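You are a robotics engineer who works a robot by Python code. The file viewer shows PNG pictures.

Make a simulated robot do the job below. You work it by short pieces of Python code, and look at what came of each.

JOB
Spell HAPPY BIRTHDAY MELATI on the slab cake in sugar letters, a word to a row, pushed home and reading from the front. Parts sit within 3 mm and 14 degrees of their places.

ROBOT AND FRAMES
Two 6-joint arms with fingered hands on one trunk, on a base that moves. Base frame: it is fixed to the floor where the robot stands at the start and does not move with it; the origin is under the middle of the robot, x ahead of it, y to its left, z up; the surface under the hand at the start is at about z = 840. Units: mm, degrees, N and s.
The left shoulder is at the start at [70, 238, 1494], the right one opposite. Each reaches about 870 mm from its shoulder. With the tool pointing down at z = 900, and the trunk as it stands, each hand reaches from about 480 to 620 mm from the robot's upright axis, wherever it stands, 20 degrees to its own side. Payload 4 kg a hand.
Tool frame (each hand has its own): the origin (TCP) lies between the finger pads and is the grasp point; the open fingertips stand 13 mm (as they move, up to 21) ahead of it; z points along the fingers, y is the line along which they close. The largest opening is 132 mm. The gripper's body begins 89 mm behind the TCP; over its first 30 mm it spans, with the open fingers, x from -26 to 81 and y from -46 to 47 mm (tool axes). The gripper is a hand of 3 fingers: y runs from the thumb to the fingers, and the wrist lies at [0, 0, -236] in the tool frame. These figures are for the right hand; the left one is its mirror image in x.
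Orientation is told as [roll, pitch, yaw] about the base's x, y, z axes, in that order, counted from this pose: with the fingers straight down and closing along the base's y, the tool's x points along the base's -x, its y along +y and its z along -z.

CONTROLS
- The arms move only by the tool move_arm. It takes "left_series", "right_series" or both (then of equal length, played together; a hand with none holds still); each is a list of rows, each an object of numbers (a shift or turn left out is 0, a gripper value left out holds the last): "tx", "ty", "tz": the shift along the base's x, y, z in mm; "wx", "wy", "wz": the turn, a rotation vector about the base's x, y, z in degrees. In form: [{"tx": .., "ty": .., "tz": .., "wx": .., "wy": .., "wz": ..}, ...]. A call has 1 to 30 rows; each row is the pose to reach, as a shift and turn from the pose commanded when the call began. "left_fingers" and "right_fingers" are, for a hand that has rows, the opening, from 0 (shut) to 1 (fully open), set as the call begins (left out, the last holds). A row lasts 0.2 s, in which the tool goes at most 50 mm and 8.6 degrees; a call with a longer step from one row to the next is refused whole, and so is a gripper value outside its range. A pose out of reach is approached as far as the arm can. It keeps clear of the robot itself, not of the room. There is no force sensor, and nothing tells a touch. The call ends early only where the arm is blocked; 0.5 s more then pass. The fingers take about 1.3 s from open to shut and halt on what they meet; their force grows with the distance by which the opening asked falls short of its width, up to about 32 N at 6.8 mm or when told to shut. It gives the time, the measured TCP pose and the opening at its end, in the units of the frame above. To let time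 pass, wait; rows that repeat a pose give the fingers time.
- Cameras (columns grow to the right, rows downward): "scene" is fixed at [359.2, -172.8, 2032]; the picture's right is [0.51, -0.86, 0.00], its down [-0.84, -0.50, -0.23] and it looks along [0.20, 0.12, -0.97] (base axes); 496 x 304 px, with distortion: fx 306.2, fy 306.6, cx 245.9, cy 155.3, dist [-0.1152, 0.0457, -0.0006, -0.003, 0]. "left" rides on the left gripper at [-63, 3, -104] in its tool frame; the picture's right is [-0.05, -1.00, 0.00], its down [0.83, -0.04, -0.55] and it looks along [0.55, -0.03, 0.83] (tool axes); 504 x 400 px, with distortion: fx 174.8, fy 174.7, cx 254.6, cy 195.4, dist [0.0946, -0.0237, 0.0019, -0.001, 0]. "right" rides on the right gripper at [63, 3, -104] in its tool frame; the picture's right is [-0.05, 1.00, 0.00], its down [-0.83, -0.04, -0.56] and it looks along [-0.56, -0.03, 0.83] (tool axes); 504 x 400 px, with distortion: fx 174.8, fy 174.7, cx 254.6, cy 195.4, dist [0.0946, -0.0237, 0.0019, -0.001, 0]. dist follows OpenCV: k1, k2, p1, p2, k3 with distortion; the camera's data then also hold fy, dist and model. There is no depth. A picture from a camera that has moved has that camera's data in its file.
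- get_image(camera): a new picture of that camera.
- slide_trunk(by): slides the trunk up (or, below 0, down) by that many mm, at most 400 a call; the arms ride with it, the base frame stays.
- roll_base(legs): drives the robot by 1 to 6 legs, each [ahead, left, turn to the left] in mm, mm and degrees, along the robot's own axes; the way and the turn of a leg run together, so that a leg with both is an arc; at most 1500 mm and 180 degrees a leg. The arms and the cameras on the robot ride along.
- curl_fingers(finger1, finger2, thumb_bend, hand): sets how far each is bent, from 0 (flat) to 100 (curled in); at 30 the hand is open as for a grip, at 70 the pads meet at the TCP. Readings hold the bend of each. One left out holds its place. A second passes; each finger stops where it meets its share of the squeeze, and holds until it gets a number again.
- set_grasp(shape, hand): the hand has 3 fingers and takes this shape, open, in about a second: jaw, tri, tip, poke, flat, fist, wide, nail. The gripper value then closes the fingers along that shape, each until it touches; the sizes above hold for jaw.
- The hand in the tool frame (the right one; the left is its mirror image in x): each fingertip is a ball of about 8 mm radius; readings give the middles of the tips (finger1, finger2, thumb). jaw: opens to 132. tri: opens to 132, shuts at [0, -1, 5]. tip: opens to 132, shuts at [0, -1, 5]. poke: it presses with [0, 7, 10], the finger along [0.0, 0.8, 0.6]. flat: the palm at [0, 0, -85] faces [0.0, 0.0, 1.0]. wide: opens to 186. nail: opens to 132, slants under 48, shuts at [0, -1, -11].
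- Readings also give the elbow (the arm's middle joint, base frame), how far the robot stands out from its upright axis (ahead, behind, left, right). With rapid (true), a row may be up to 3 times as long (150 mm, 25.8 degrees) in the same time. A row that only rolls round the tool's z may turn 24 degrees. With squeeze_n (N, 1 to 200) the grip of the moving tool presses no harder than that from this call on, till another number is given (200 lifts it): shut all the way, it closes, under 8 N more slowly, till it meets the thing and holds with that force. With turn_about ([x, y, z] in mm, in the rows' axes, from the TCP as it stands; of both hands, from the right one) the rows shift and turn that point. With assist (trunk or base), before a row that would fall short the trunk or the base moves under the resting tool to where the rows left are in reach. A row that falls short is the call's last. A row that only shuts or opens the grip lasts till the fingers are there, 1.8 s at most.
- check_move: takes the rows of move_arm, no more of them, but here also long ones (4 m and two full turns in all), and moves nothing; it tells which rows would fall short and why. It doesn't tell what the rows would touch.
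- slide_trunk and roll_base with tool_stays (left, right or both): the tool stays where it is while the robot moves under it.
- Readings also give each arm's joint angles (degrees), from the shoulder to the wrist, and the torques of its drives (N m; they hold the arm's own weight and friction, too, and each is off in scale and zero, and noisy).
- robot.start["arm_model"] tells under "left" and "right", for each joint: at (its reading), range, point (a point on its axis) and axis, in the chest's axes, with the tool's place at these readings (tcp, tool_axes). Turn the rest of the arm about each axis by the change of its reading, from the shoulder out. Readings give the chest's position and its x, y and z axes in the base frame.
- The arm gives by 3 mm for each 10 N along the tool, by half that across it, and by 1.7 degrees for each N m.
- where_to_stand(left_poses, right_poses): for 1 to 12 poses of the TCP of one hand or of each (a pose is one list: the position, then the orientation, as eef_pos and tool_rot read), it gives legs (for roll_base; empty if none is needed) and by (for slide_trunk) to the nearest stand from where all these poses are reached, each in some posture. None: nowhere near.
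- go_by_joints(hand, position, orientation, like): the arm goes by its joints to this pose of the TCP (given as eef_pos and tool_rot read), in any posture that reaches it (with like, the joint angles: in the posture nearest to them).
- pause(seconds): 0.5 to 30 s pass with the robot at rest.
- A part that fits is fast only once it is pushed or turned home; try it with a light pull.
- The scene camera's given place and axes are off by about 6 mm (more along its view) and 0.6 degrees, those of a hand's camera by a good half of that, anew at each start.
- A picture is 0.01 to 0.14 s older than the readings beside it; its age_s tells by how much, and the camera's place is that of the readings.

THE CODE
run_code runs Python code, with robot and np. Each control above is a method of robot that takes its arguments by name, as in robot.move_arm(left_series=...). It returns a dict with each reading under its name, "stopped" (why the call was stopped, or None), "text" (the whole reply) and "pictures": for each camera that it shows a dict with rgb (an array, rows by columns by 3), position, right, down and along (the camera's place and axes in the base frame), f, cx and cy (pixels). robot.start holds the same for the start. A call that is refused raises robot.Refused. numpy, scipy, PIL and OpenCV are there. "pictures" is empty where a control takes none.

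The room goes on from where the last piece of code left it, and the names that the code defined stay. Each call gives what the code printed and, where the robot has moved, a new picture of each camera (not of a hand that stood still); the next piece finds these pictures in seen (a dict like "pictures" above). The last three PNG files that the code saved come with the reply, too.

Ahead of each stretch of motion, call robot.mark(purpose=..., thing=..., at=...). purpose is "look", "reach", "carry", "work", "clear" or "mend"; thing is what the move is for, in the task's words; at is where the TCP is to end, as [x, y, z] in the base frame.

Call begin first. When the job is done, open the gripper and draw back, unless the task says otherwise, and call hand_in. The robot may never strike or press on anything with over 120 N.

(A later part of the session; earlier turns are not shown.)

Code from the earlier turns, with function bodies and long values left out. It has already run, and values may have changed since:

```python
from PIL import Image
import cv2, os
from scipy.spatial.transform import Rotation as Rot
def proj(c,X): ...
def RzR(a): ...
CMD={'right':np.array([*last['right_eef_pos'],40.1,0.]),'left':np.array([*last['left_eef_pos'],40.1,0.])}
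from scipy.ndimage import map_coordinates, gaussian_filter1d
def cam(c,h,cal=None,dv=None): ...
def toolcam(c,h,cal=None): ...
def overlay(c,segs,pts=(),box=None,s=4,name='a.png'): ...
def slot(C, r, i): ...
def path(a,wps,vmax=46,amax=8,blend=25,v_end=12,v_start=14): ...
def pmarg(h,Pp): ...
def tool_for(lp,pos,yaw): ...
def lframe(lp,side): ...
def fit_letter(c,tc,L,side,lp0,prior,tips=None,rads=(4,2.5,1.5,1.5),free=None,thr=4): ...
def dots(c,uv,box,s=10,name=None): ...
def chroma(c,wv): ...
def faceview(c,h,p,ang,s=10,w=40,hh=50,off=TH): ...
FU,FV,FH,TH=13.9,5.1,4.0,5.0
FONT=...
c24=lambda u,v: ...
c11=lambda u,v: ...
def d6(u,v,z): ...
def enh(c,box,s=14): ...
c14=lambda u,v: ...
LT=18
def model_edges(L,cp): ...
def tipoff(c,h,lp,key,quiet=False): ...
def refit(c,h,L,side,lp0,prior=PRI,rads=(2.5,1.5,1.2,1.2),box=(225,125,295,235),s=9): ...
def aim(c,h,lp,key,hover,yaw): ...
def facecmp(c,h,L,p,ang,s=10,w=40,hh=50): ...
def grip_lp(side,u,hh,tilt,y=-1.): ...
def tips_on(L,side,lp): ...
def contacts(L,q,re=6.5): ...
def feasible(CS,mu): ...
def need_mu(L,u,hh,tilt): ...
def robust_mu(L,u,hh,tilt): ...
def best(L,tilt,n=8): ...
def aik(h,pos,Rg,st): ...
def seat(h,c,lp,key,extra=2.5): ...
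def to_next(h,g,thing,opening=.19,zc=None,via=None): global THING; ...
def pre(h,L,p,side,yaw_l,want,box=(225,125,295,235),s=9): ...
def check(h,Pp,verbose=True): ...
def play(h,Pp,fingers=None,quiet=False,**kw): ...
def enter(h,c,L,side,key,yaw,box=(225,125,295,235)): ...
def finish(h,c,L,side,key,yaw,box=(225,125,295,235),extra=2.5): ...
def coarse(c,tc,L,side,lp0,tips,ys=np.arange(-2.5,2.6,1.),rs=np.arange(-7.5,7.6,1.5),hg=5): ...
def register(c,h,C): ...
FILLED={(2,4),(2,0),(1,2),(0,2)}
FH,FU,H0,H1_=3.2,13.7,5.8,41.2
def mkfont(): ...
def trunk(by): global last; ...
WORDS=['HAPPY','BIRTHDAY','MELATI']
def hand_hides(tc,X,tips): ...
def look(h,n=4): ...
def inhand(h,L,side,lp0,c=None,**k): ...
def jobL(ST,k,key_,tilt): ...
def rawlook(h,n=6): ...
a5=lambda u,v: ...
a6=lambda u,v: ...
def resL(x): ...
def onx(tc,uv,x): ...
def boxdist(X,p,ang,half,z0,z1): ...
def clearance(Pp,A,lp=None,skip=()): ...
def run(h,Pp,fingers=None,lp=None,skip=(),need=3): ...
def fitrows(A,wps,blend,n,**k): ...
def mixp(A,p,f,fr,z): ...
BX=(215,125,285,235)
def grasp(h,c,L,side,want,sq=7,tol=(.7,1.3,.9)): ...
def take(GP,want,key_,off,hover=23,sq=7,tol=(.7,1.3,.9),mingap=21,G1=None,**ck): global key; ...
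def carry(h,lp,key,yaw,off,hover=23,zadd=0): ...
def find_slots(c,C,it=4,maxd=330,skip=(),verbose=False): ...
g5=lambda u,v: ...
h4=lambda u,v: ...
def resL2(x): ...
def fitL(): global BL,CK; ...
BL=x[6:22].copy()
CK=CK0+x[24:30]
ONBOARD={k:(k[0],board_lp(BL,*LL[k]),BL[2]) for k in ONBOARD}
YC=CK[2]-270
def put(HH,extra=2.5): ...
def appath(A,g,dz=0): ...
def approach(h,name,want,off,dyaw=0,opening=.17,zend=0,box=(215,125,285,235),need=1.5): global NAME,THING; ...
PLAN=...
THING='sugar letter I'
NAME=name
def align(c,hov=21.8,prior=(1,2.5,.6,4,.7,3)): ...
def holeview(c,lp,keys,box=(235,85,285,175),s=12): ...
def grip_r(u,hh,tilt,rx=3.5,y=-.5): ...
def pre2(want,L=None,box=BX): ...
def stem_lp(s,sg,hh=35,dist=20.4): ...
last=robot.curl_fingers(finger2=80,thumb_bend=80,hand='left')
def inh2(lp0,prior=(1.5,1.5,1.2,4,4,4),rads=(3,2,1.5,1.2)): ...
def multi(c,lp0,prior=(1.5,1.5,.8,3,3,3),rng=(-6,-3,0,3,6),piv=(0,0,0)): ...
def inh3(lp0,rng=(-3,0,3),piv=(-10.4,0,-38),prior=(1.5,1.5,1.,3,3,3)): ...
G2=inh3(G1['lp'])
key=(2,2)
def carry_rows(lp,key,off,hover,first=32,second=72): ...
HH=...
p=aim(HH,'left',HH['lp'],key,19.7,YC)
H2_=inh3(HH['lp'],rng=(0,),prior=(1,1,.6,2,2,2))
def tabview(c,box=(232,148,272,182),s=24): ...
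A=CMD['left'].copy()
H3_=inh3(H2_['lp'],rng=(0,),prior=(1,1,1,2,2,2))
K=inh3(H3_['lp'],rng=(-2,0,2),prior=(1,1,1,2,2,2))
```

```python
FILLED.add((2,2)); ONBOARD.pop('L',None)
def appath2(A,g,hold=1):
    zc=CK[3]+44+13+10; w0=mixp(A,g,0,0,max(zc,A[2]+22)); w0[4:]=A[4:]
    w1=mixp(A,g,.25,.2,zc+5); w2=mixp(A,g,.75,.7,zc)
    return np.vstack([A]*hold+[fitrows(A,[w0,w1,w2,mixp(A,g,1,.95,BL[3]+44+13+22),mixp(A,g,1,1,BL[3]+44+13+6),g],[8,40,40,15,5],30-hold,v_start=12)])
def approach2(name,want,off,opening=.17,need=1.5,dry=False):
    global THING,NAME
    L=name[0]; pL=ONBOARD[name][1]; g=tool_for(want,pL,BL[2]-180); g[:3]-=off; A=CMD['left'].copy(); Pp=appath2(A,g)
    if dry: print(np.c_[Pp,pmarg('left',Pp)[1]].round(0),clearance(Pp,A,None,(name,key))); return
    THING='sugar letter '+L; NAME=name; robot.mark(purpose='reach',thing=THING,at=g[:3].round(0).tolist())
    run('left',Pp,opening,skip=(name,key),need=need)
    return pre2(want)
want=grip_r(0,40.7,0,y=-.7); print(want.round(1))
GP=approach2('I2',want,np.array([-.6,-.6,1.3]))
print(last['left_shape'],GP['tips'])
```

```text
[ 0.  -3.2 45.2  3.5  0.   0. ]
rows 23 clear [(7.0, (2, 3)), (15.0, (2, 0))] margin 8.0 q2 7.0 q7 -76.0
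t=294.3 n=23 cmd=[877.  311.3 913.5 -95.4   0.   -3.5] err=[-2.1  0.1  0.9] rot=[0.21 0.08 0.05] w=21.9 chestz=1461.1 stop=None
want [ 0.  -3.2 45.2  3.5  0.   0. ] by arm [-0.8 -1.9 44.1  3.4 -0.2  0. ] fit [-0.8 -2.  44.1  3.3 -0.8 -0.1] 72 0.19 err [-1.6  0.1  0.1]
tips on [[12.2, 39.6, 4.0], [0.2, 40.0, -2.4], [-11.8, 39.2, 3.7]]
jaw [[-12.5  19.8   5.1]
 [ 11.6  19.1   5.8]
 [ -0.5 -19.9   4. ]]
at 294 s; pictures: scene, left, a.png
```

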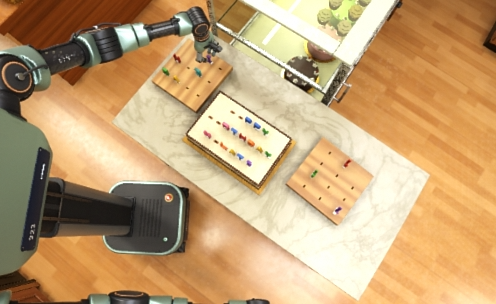

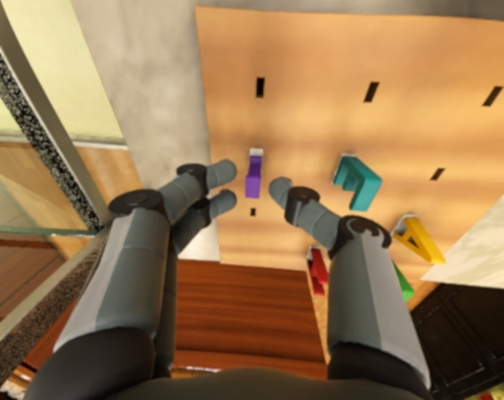

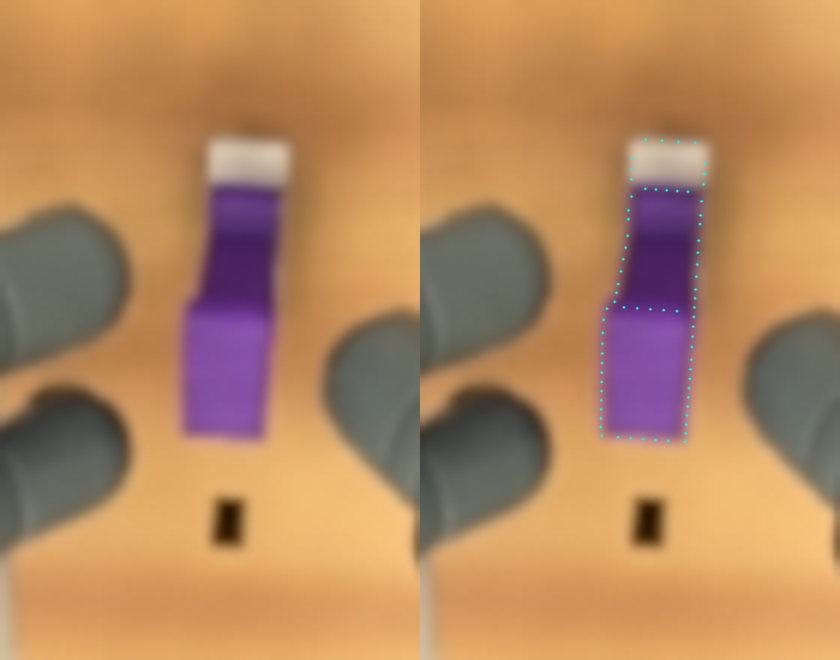

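```python
def take2(GP,want,key_,off,sq=6,tol=(.6,1.,.8),mingap=20,hover=22.3,rx=3.8,hh=None,first=32,second=72):
    global key
    L=NAME[0]; key=key_; assert WORDS[key[0]][key[1]]==L and key not in FILLED
    assert np.abs(GP['lp'][:3]-want[:3]).max()<4
    GP['lp'][[0,2]]=.65*GP['lp'][[0,2]]+.35*GP['lp0'][[0,2]]
    G1=grasp('left',GP,L,1,want,sq,tol)
    if not mingap<G1['gap']<26: Image.fromarray(np.hstack([G1['raw'],G1['im']])).save('a.png'); raise RuntimeError('grip')
    lpc=G1['lp'].copy(); lpc[1]=-.8-np.sin(np.radians(rx))*(lpc[2]-4.6); lpc[3]=rx; lpc[4]=want[4]; lpc[5]=want[5]
    Pp=carry_rows(lpc,key,np.array(off,float),hover,first,second); ONBOARD.pop(NAME,None)
    robot.mark(purpose='carry',thing=THING,at=(Pp[-1,:3]-[0,0,hover]).round(0).tolist())
    globals()['G1']=G1; globals()['lpc']=lpc
    run('left',Pp,lp=lpc,need=3)
    HH=inhand('left',L,1,lpc,prior=(1,2.5,.7,4,1.2,3),box=BX); register(HH,'left',CK); tipoff(HH,'left',HH['lp'],key)
    Image.fromarray(np.hstack([G1['im'],HH['raw'],HH['im']])).resize((1260,660)).save('a.png'); return HH
HH=take2(GP,want,(1,1),[-1.8,-.3,1.5],mingap=18)
```

```text
in hand [ 0.6 -3.6 44.3  6.1 -1.   1.4] 45 0.23 w 6.0 err [-1.  -1.5  0.2]
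tips on [[10.8, 39.8, 2.6], [-1.2, 40.2, -1.6], [-13.2, 39.4, 5.0]] gap 21.6 [[-12.5, 10.2, 6.0], [11.4, 11.9, 5.3], [0.5, -10.5, 4.5]]
rows 28 clear [(9.0, (1, 2)), (35.0, 'E')] margin 6.0 q2 20.0 q7 -125.0
t=302.3 n=28 cmd=[ 654.3  124.2  975.2 -274.9    0.    -3.8] err=[-1.6 -2.1  3. ] rot=[ 0.02  0.2  -0.1 ] w=4.4 chestz=1461.8 stop=None
in hand [ 0.2 -4.1 43.9  9.9 -0.2 -2.3] 28 0.25 w 4.4 err [-1.7 -2.4  2.3]
slots 2 dv [-0.1  0.9  0.6  0.  -0.  -0. ] max 0.13
top [-3.9 -1.2 67.7] foot [ 0.6 -0.9 24. ] tip [ 2.4 -0.8  6.1] yaw 2.2
at 302 s; pictures: scene, left, a.png
```

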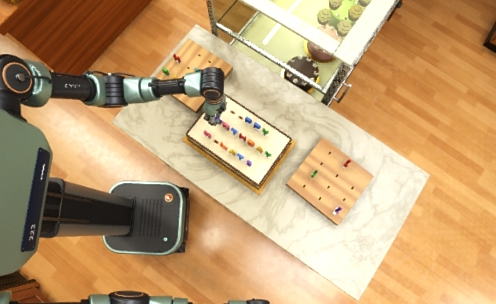

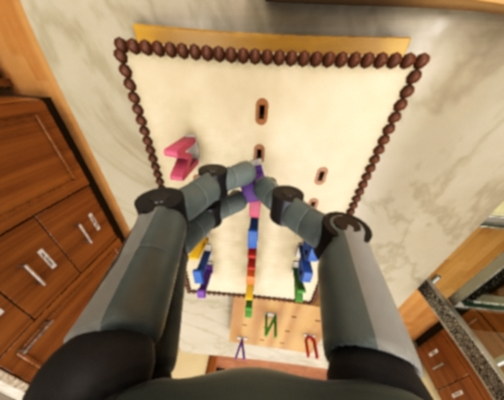

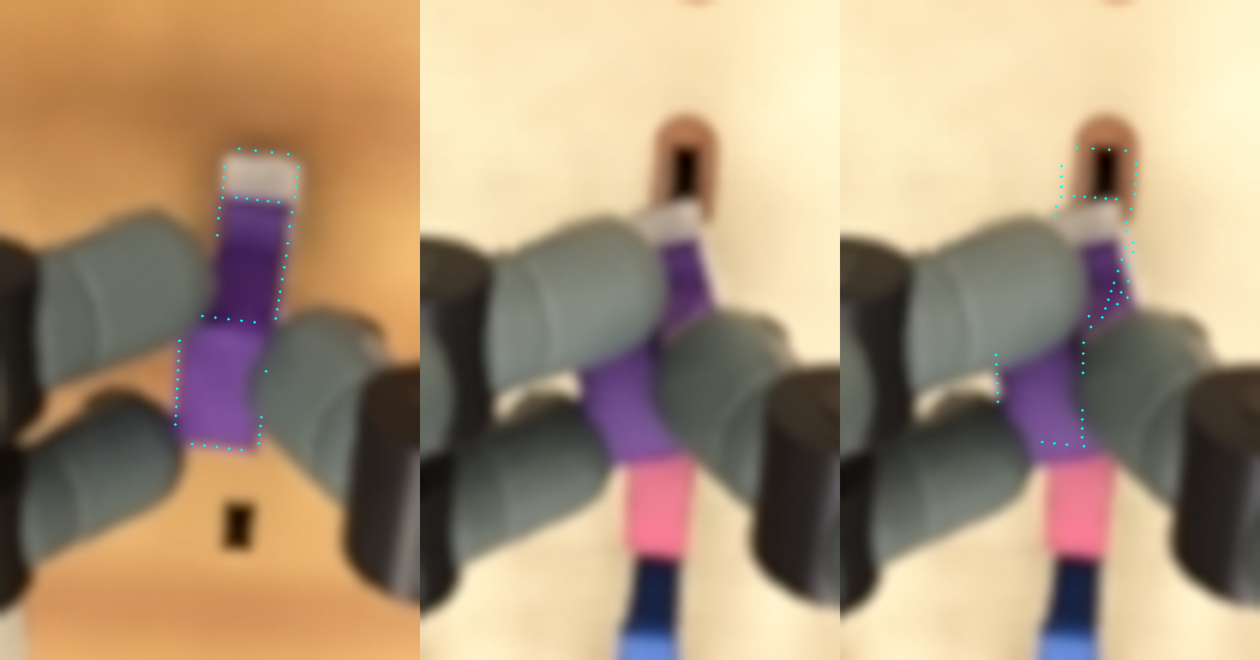

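```python
def search(c,L,center,hp,yaws,rxs,rys,dxy=((0,0),),prior=(2,2,1.,5,5,6),topn=8):
    tc=toolcam(c,'left'); g=c['rgb'].astype(np.float32); G=np.sqrt(np.sqrt(sum(cv2.Sobel(g[...,k],cv2.CV_32F,1,0,ksize=3)**2+cv2.Sobel(g[...,k],cv2.CV_32F,0,1,ksize=3)**2 for k in range(3))))
    cand=[]
    for yw in yaws:
        R0=Rot.from_euler('z',yw,degrees=True); l=np.r_[np.array(center)-R0.apply([0,0,-hp]),R0.as_rotvec(degrees=True)]
        R,t=lframe(l,1); Pm,T=model_edges(L,R.T@(tc['position']-t))
        for a in rxs:
            for b in rys:
                for d in dxy:
                    R1=Rot.from_euler('ZYX',[yw,b,a],degrees=True); l=np.r_[np.array(center)+[*d,0]-R1.apply([0,0,-hp]),R1.as_rotvec(degrees=True)]
                    R,t=lframe(l,1); X=Pm@R.T+t; k=~hand_hides(tc,X,c['tips']); uv=proj(tc,X[k])
                    if k.sum()>15: cand.append((map_coordinates(G,[uv[:,1],uv[:,0]],order=1).mean(),l))
    cand.sort(key=lambda r:-r[0]); res=[]
    for _,l in cand[:topn]:
        lp,info=fit_letter(c,tc,L,1,l,np.array(prior,float),tips=c['tips'],rads=(2,1.5,1.2))
        res.append((map_coordinates(G,[info['uv'][:,1],info['uv'][:,0]],order=1).mean(),info['n'],info['med'],lp,info))
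    res.sort(key=lambda r:-r[0]); return res
c=look('left',8); print(c['tips'],HH['tips'],np.abs(c['rgb'][150:215,230:280].astype(float)-HH['rgb'][150:215,230:280]).mean())
res=search(c,'I',(1,0,4.6),40,(-30,-24,-18,-12),(-6,-3,0,3,6),(3,6,9,12),[(a,b) for a in(-1.5,0,1.5) for b in(-1.5,0,1.5)])
for r in res[:5]: R,t=lframe(r[3],1); print(round(r[0],2),r[1],r[2].round(2),r[3].round(1),((c['tips']-t)@R).round(1).tolist())
Image.fromarray(np.hstack([overlay(c,[],box=BX,s=8,name=None)]+[dots(c,r[4]['uv'],BX,8) for r in res[:2]])).save('a.png'); H2_=c
```

```text
[[-11.9   7.3   3.5]
 [ 11.8  10.8   3.9]
 [ -0.1  -8.8   3.5]] [[-11.9   7.3   3.5]
 [ 11.8  10.8   3.9]
 [ -0.1  -8.8   3.5]] 1.6028717948717948
17.53 29 0.26 [  8.3  -4.8  44.    8.    8.2 -14.4] [[-15.9, -1.6, 44.1], [6.0, -11.1, 41.3], [-0.7, 10.8, 40.1]]
17.33 35 0.34 [  8.3  -5.8  43.7  10.1   9.  -19.8] [[-15.7, 0.8, 44.1], [5.1, -10.8, 41.6], [0.5, 11.6, 39.5]]
17.23 36 0.31 [  8.5  -4.6  43.6   8.3   8.8 -15. ] [[-15.6, -1.1, 43.8], [6.1, -10.8, 40.8], [-0.4, 11.2, 39.6]]
17.22 33 0.24 [  8.3  -5.1  43.7   8.4   8.7 -16.5] [[-15.7, -0.9, 44.0], [5.7, -11.2, 41.2], [-0.2, 10.9, 39.8]]
17.19 32 0.27 [  8.4  -5.1  43.7   8.9   8.9 -17.1] [[-15.6, -0.4, 44.0], [5.7, -10.9, 41.2], [0.0, 11.2, 39.7]]
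at 302 s; pictures: a.png
```

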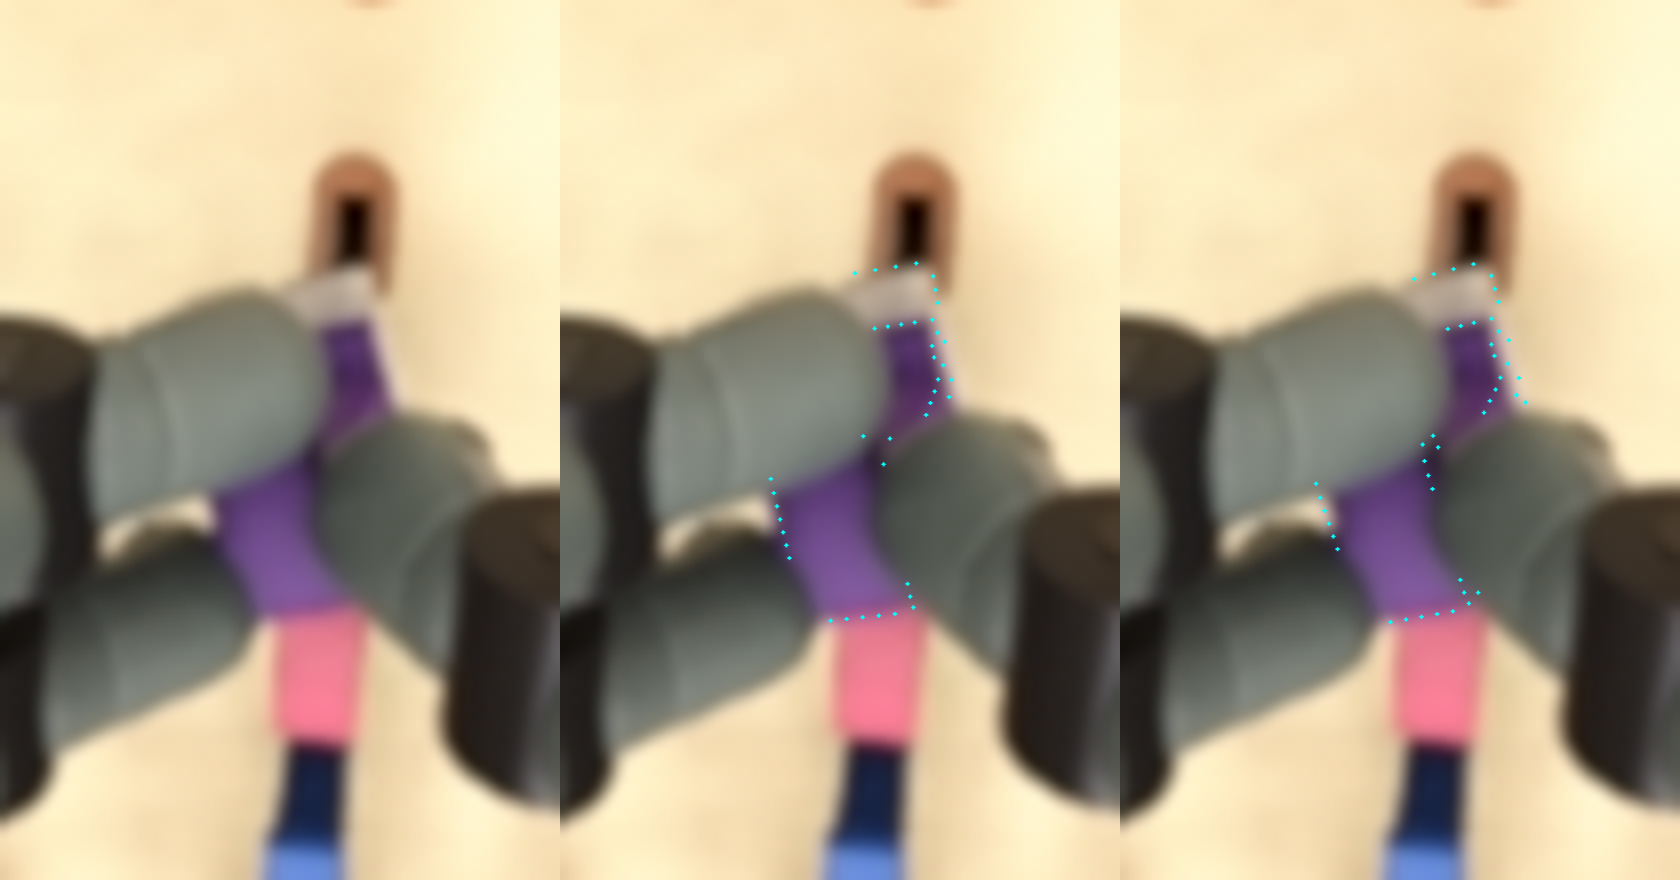

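```python
lp=np.mean([r[3] for r in res[:5]],0); H2_['lp']=lp; register(H2_,'left',CK); tipoff(H2_,'left',lp,key)
p=aim(H2_,'left',lp,key,22.5,YC); A=CMD['left'].copy(); print(A.round(1),p.round(1))
Pp=path(A,[p]); Pq=np.vstack([Pp,p-[0,0,25,0,0,0]]); q,m=pmarg('left',Pq); print(len(Pp),m.round(0),q[-1].round(0),clearance(Pq,A,lp), check('left',Pq,False)['text'][:100])
```

```text
slots 2 dv [-0.1  0.9  0.6  0.  -0.  -0. ] max 0.13
top [-3.  -3.4 67.5] foot [ 1.6 -9.  24.1] tip [  3.4 -11.3   6.4] yaw 16.5
[ 654.3  124.2  975.2 -274.9    0.    -3.8] [ 658.2  126.4  974.2 -292.    -7.3   -9.8]
6 [11. 10.  8.  6.  5.  5.  9.] [  23.   15.    0.   70.   13. -106. -146.] [(np.float64(2.0), (1, 2)), (np.float64(25.0), (2, 0))] every row is in reach
left fingertips at the last pose, as now bent (base frame): [[654.0, 140.0, 95
at 302 s; pictures: scene
```

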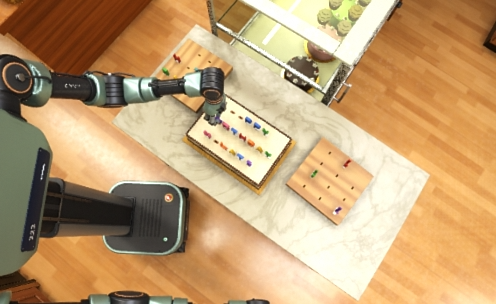

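```python
print(clearance(Pq[-1:],Pq[-2],lp))
robot.mark(purpose='mend',thing=THING,at=p[:3].round(0).tolist())
play('left',path(A,[p],v_start=22,v_end=16))
BXL=BX
H3_=inh3(lp,rng=(-2,0,2),piv=(0,0,-40),prior=(1.5,1.5,.8,3,3,5)); register(H3_,'left',CK); tipoff(H3_,'left',H3_['lp'],key)
Image.fromarray(tabview(H3_,box=(236,138,276,178),s=18)).save('b.png')
```

```text
[(np.float64(10.0), (1, 2)), (np.float64(25.0), (2, 0))]
t=304.3 n=5 cmd=[ 658.2  126.4  974.2 -292.    -7.3   -9.8] err=[-3.2 -1.5  1.3] rot=[-0.04 -0.28  0.31] w=3.7 chestz=1461.8 stop=None
in hand [  9.9  -6.7  43.3  11.4  11.4 -18.6] 34 0.2 scores [np.float32(16.4), np.float32(16.4), np.float32(16.1)] err [-2.6 -1.5  1. ]
tips in letter [[5.4, -10.5, 41.5], [0.3, 11.7, 39.4]] [[11.8, 10.8, 3.9], [-0.1, -8.8, 3.5]]
slots 2 dv [ 0.1  0.8  1.1  0.  -0.  -0. ] max 0.14
top [-1.5  1.  65.5] foot [ 0.8 -1.2 21.6] tip [ 1.7 -2.   3.7] yaw 2.4
at 304 s; pictures: scene, left, a.png, b.png
```

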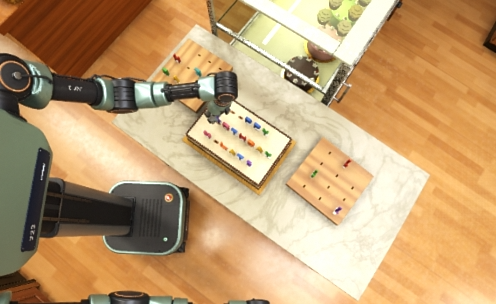

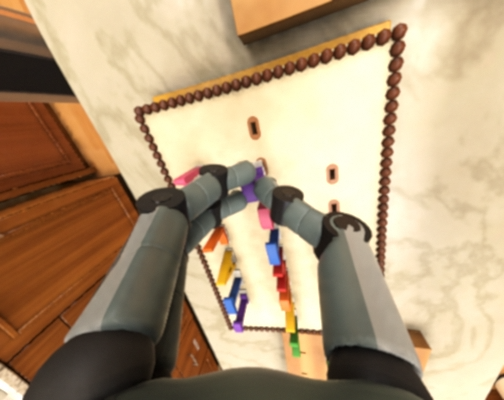

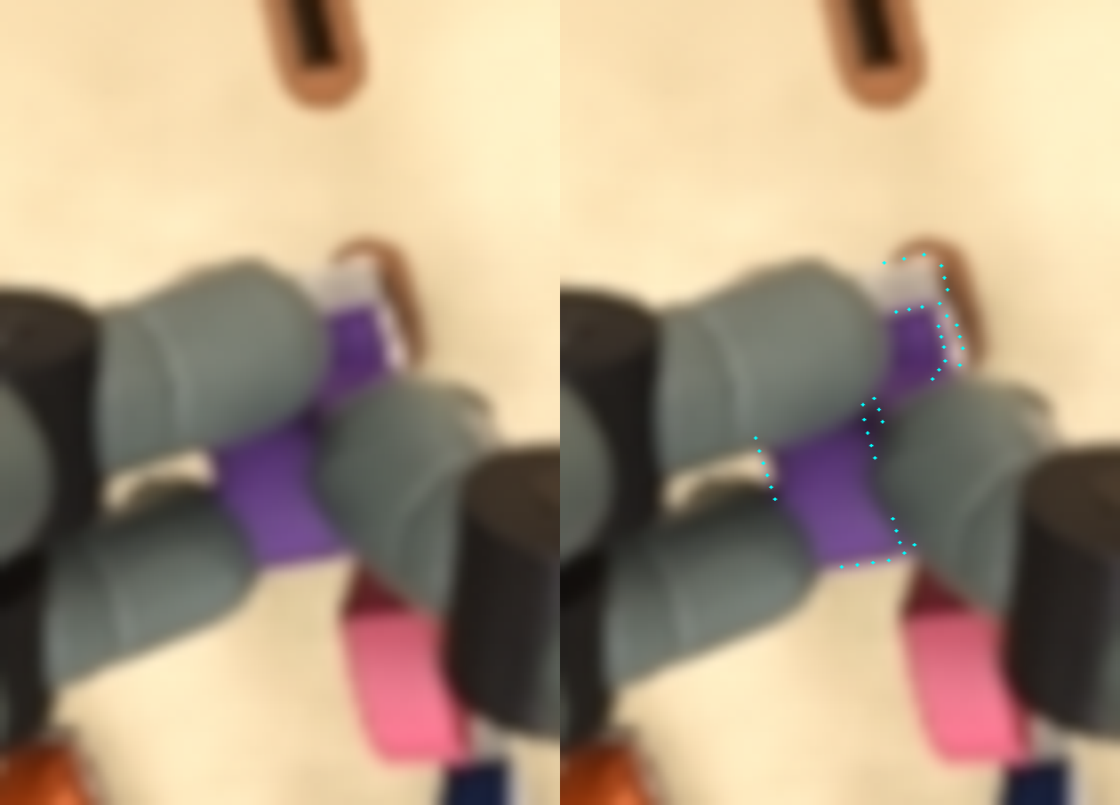

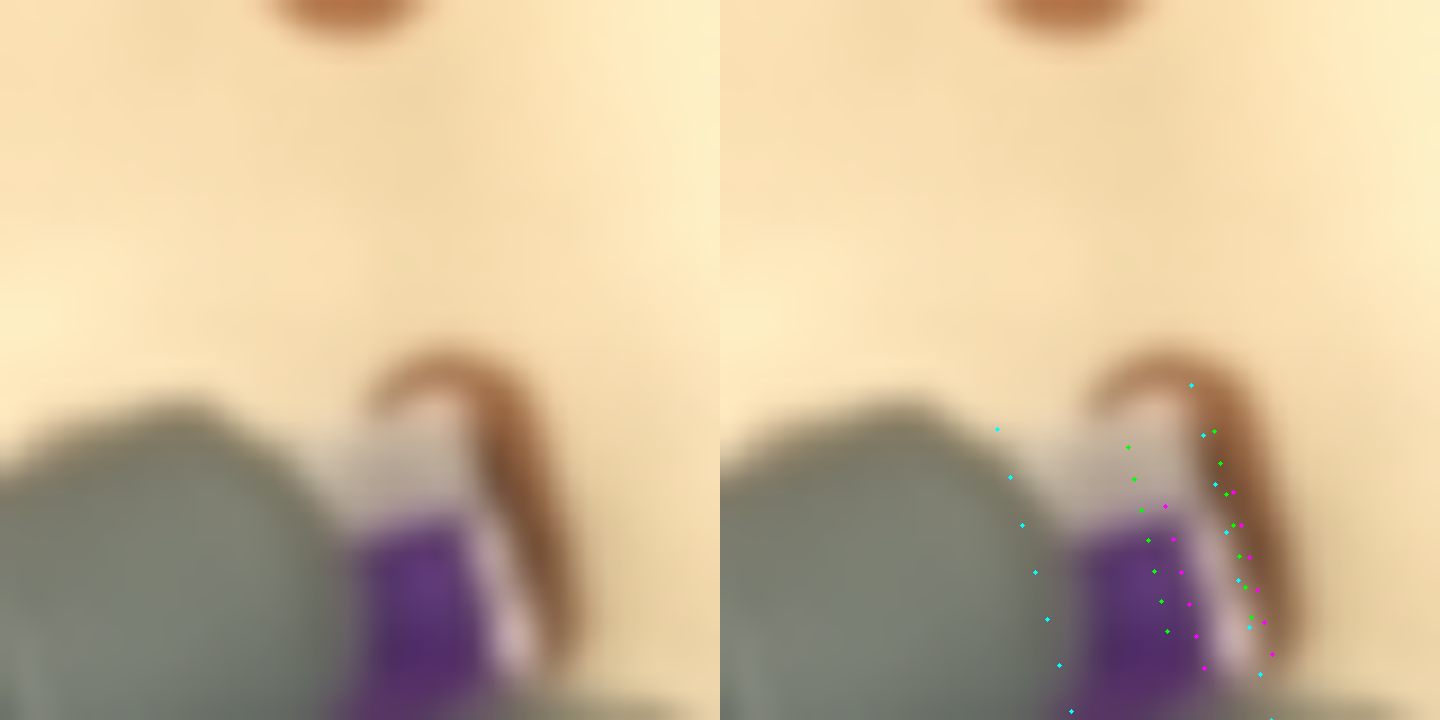

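```python
def creep(lp,dt,a=.55,b=1.3):
    R0=Rot.from_rotvec(lp[3:],degrees=True); pv=np.array([0,0,-40.]); R1=R0*Rot.from_rotvec([a*dt,b*dt,0],degrees=True)
    return np.r_[lp[:3]+R0.apply(pv)-R1.apply(pv),R1.as_rotvec(degrees=True)]
l3=H3_['lp'].copy(); R0=Rot.from_rotvec(l3[3:],degrees=True); l3[:3]+=R0.apply([0,.4,0]); l3[3:]=(R0*Rot.from_rotvec([-1,0,0],degrees=True)).as_rotvec(degrees=True); tipoff(H3_,'left',l3,key)
lq=creep(l3,1.5); tipoff(H3_,'left',lq,key)
p=aim(H3_,'left',lq,key,19.6,YC); A=CMD['left'].copy(); print((p-A).round(1),p.round(1))
Pq=np.array([A+(p-A)*.6,p,p-[0,0,10,0,0,0],p-[0,0,21,0,0,0]]); q,m=pmarg('left',Pq); print(m.round(0),q.round(0),clearance(Pq,A,lq), check('left',Pq,False)['text'][:100])
```

```text
top [-1.1  1.  65.5] foot [ 0.4 -1.2 21.6] tip [ 1.  -2.1  3.6] yaw 2.4
top [-1.1  1.2 65.5] foot [ 1.  -2.5 21.7] tip [ 1.9 -4.   3.8] yaw 2.3
[ 1.1 -1.5 -2.  -3.1 -3.7 -4.1] [ 659.3  124.9  972.3 -295.1  -11.1  -13.9]
[4. 3. 5. 7.] [[  26.   15.    0.   69.   12. -111. -147.]
 [  28.   14.    0.   66.   10. -112. -149.]
 [  28.   14.    0.   64.   10. -110. -149.]
 [  28.   13.    0.   62.    9. -108. -149.]] [(np.float64(7.0), (1, 2)), (np.float64(29.0), (2, 0))] every row is in reach
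left fingertips at the last pose, as now bent (base frame): [[656.0, 138.0, 95
at 304 s; pictures: scene
```

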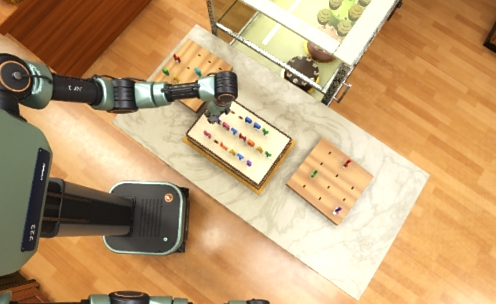

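```python
play('left',[A+(p-A)*.55,p])
H4_=inh3(creep(l3,1.0),rng=(-1.5,0,1.5),piv=(0,0,-40),prior=(1.5,1.5,.8,3,3,5)); register(H4_,'left',CK); tipoff(H4_,'left',H4_['lp'],key)
Image.fromarray(tabview(H4_,box=(240,145,280,185),s=18)).save('b.png')
```

```text
t=305.2 n=2 cmd=[ 659.3  124.9  972.3 -295.1  -11.1  -13.9] err=[-2.3 -1.4  3. ] rot=[-0.2   0.19  0.04] w=3.7 chestz=1462.1 stop=None
in hand [  9.9  -6.8  43.6  10.6  11.5 -20.5] 36 0.22 scores [np.float32(15.9), np.float32(15.7), np.float32(15.7)] err [-2.4 -1.9  2.4]
tips in letter [[5.0, -11.2, 41.7], [0.6, 11.2, 39.8]] [[11.8, 10.8, 3.9], [-0.1, -8.8, 3.5]]
slots 2 dv [ 0.4  1.4  0.4  0.  -0.   0. ] max 0.08
top [ 0.7 -0.1 64. ] foot [ 0.   1.4 20. ] tip [-0.2  2.   2. ] yaw 1.8
at 305 s; pictures: scene, left, a.png, b.png
```

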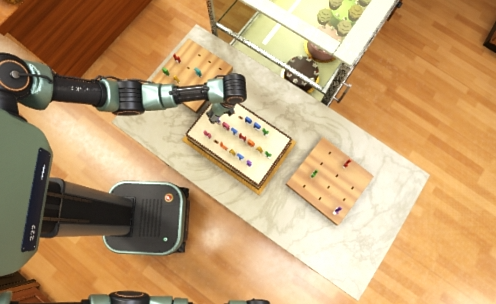

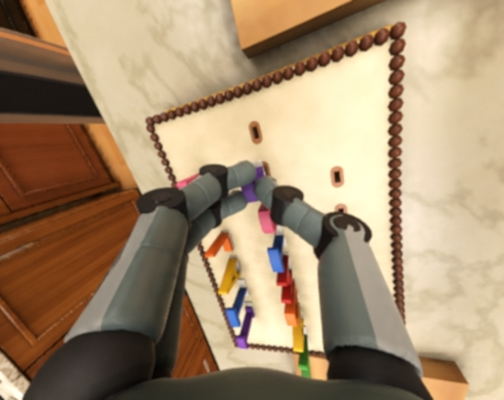

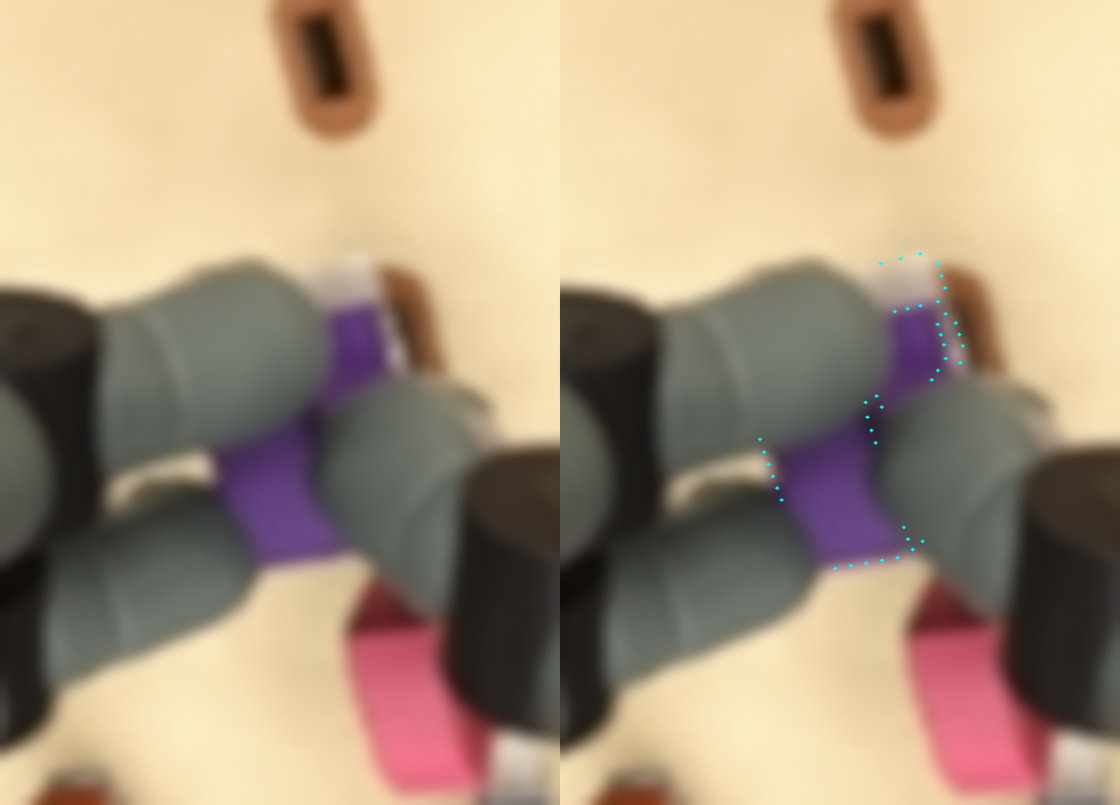

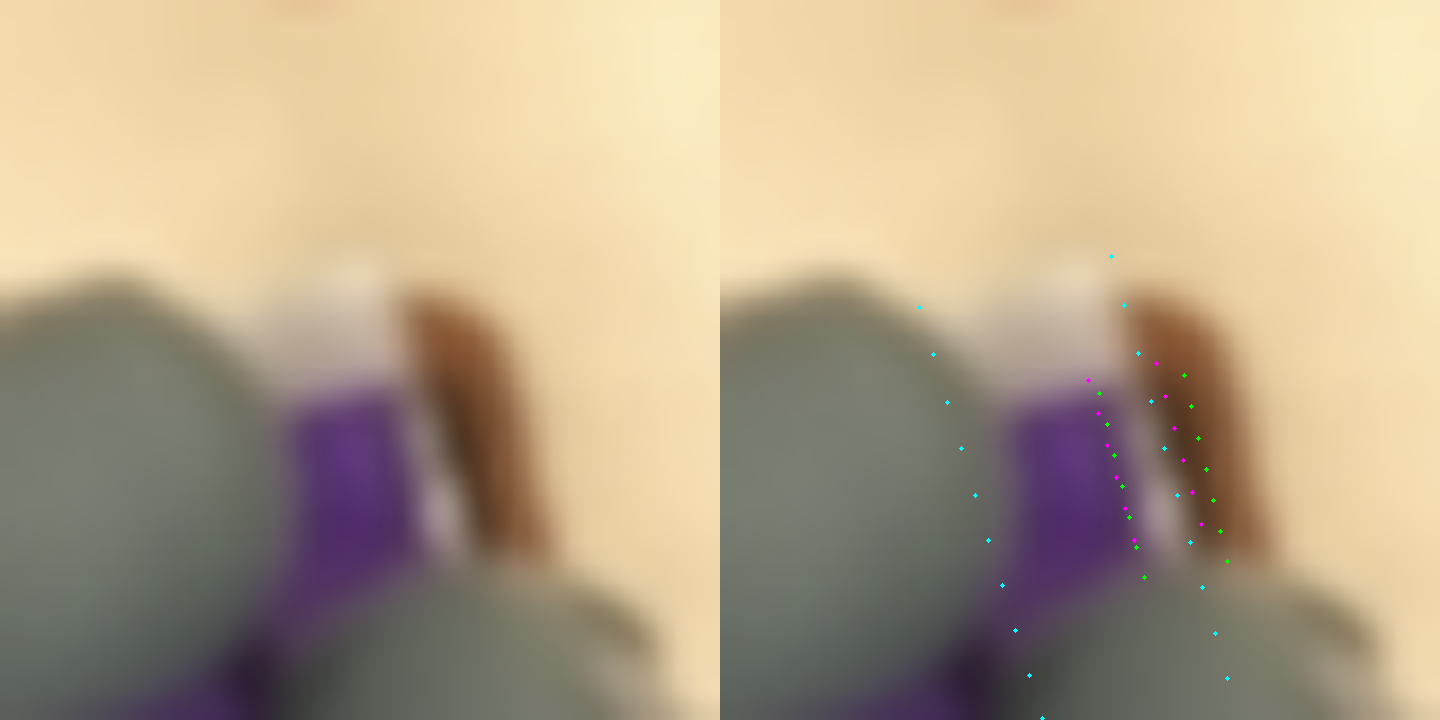

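```python
A=CMD['left'].copy(); robot.mark(purpose='work',thing=THING,at=(A[:3]+d6(0,-1.7,-21)[:3]).round(0).tolist())
play('left',[A+d6(.1,-1.7,-.3),A+d6(.1,-1.7,-2),A+d6(.1,-1.7,-4.3)])
H5_=inh3(H4_['lp'],rng=(-1.5,0,1.5),piv=(0,0,-40),prior=(1.5,1.5,1,3,3,5)); register(H5_,'left',CK); tipoff(H5_,'left',H5_['lp'],key)
Image.fromarray(tabview(H5_,box=(240,145,280,185),s=14)).save('b.png')
```

```text
t=306.0 n=3 cmd=[ 659.2  123.2  968.  -295.1  -11.1  -13.9] err=[-0.3 -1.   2.3] rot=[-0.11  0.14  0.04] w=3.7 chestz=1462.1 stop=None
in hand [ 10.9  -9.5  43.3  15.   13.  -18.8] 32 0.36 scores [np.float32(16.1), np.float32(16.0), np.float32(15.9)] err [-0.4 -1.   1.7]
tips in letter [[5.3, -10.3, 42.8], [0.0, 11.8, 39.6]] [[11.8, 10.8, 3.9], [-0.1, -8.8, 3.5]]
slots 2 dv [-0.6  0.8  0.3  0.   0.  -0. ] max 0.08
top [ 1.  -1.4 58.3] foot [ 3.4 -1.7 14.4] tip [ 4.3 -1.8 -3.6] yaw -0.3
at 306 s; pictures: scene, left, a.png, b.png
```

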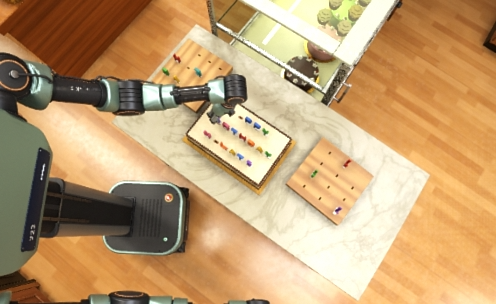

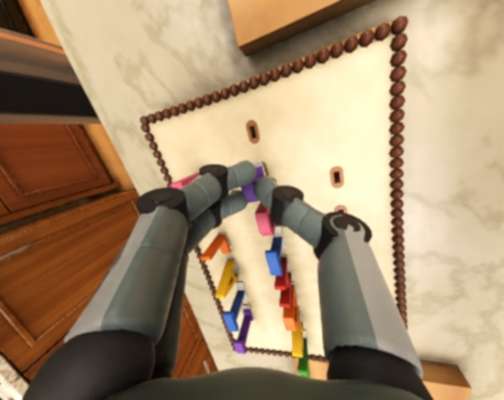

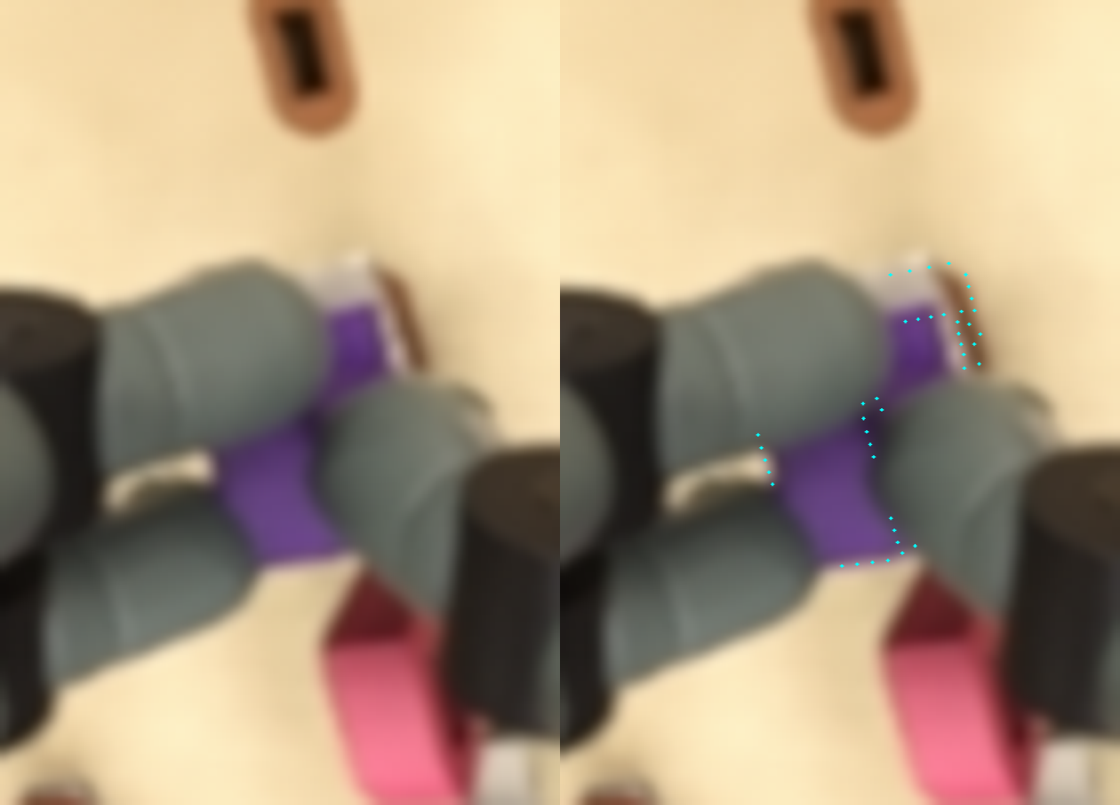

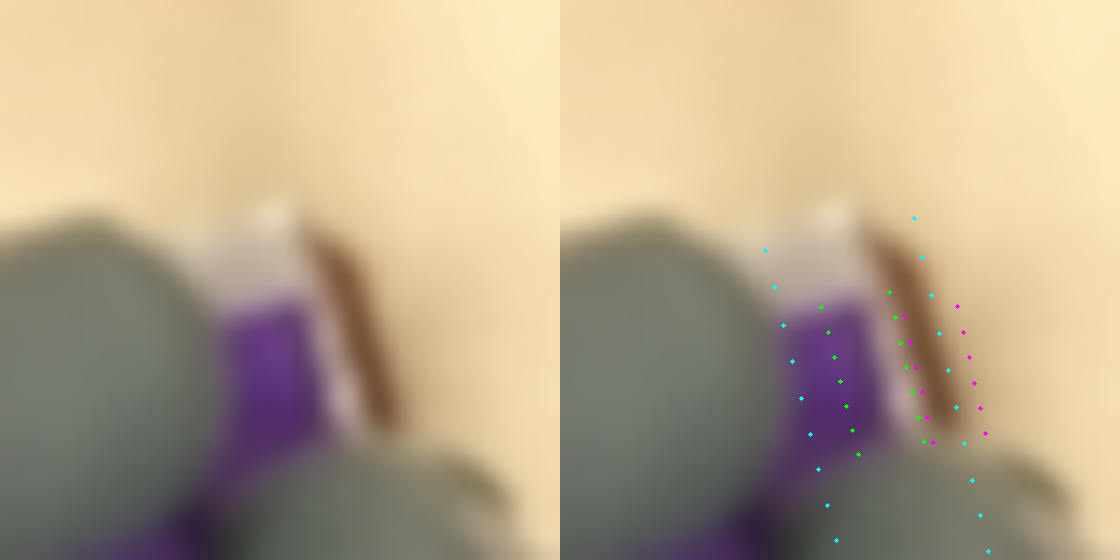

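```python
lp=H4_['lp'].copy(); o,_=tipoff(H5_,'left',lp,key)
A=CMD['left'].copy(); D=o[1][2]+1.8; du=-np.clip(o[0][0],-1.5,1.5)*.6; dv=-np.clip(o[0][1],-1.5,1.5)*.6
play('left',[A+d6(du*f,dv*f,-D*(1-(1-f)**1.3)) for f in (.2,.4,.6,.8,1)])
K=inh3(lp,rng=(0,),piv=(0,0,-40),prior=(1.,1.,1,2,2,3)); register(K,'left',CK); tipoff(K,'left',K['lp'],key)
```

```text
top [ 1.8 -1.4 58.9] foot [ 1.2  0.1 14.9] tip [ 0.9  0.8 -3.1] yaw 1.7
t=307.3 n=5 cmd=[ 658.4  124.1  951.3 -295.1  -11.1  -13.9] err=[-0.5 -0.2  2.5] rot=[-0.24  0.1   0.03] w=3.9 chestz=1460.9 stop=None
in hand [ 11.   -6.1  43.5  10.2  12.2 -20.8] 33 0.31 scores [np.float32(14.9)] err [-0.7 -0.6  2.4]
tips in letter [[4.6, -10.5, 41.5], [0.3, 11.9, 39.9]] [[11.8, 10.8, 3.9], [-0.1, -8.8, 3.5]]
slots 2 dv [-0.5  0.4  1.   0.  -0.  -0. ] max 0.1
top [ 0.  -0.9 43.7] foot [-0.9  0.2 -0.3] tip [ -1.3   0.6 -18.3] yaw 2.1
at 307 s; pictures: scene, left, a.png
```

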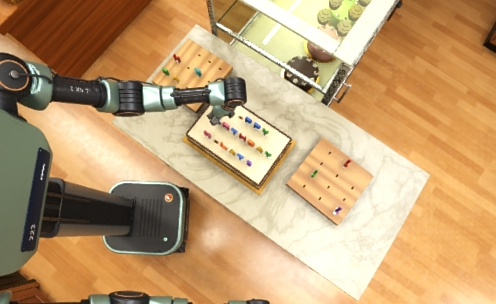

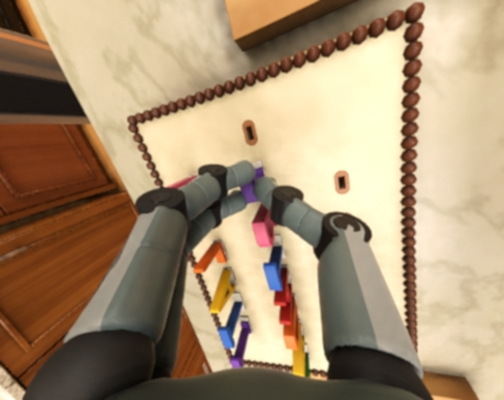

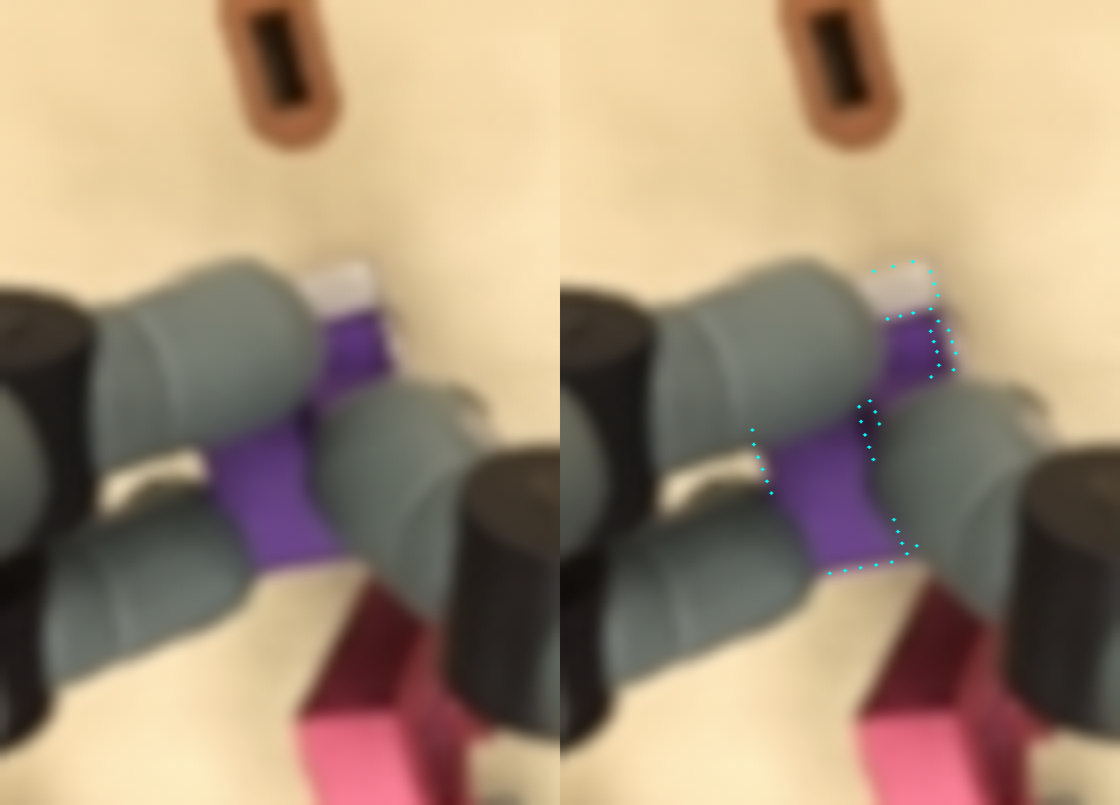

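```python
FILLED.add((1,1))
print(FONT['E'],FONT['B'],FONT['H'],FONT['A'])
ims=[facecmp(GP,'left',n[0],ONBOARD[n][1],ONBOARD[n][2]) for n in ('E','A3')]+[facecmp(G2,'left',n[0],ONBOARD[n][1],ONBOARD[n][2]) for n in ('B','H2')]
Image.fromarray(np.hstack(ims)).save('a.png')
for nm,gs in (('E',[(-.3,40.7,0),(-.3,40.5,5)]),('A3',[(0,15.2,5),(0,15.2,8)]),('H2',[(0,23.5,5),(0,23.5,10)]),('B',[(-1,24,10),(-1,24,17)])):
  for gg in gs:
    w=grip_r(*gg); a=tool_for(w,ONBOARD[nm][1],BL[2]-180); b=tool_for(w,slot(CK,*PLAN[nm][0]),YC)
    q,m=pmarg('left',np.array([a,a+[0,0,70,0,0,0],b+[0,0,60,0,0,0],b])); print(nm,gg,m.round(0),np.array(tips_on(nm[0],1,w)).tolist())
```

```text
[[(10.4, 41.2), (-10.4, 41.2), (-10.4, 5.8), (10.4, 5.8)], [(-10.4, 23.5), (6, 23.5)]] [[(-10.4, 5.8), (-10.4, 41.2), (4, 41.2), (9, 37), (9, 28), (4, 23.5), (-10.4, 23.5)], [(4, 23.5), (10.4, 19), (10.4, 10.5), (4, 5.8), (-10.4, 5.8)]] [[(-10.4, 5.8), (-10.4, 41.2)], [(10.4, 5.8), (10.4, 41.2)], [(-10.4, 23.5), (10.4, 23.5)]] [[(-10.4, 5.8), (0, 41.2), (10.4, 5.8)], [(-7.6, 15.0), (7.6, 15.0)]]
E (-0.3, 40.7, 0) [29. 13.  2. 12.] [[11.7, 40.5, -1.1], [-0.3, 41.1, -2.5], [-12.3, 40.5, -0.7]]
E (-0.3, 40.5, 5) [28. 19.  6. 16.] [[11.7, 41.4, -1.3], [-0.3, 40.9, -2.3], [-12.2, 39.3, -0.8]]
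A3 (0, 15.2, 5) [20.  1. 19. 13.] [[12.0, 16.1, 1.8], [-0.0, 15.6, -2.0], [-11.9, 14.0, 1.2]]
A3 (0, 15.2, 8) [22.  3. 21. 15.] [[11.9, 16.7, 1.9], [-0.1, 15.6, -2.0], [-11.9, 13.4, 0.9]]
H2 (0, 23.5, 5) [25. -0. 17. 21.] [[12.0, 24.4, -1.0], [-0.0, 23.9, -2.2], [-11.9, 22.3, -1.1]]
H2 (0, 23.5, 10) [26.  4. 21. 23.] [[11.8, 25.4, -1.2], [-0.1, 23.9, -2.2], [-11.8, 21.2, -1.2]]
B (-1, 24, 10) [13. -7. 22. 29.] [[10.8, 25.9, 0.2], [-1.1, 24.4, -1.7], [-12.8, 21.7, -0.2]]
B (-1, 24, 17) [19.  0. 18. 30.] [[10.5, 27.3, -0.9], [-1.1, 24.4, -1.7], [-12.4, 20.3, -0.6]]
at 307 s; pictures: a.png
```

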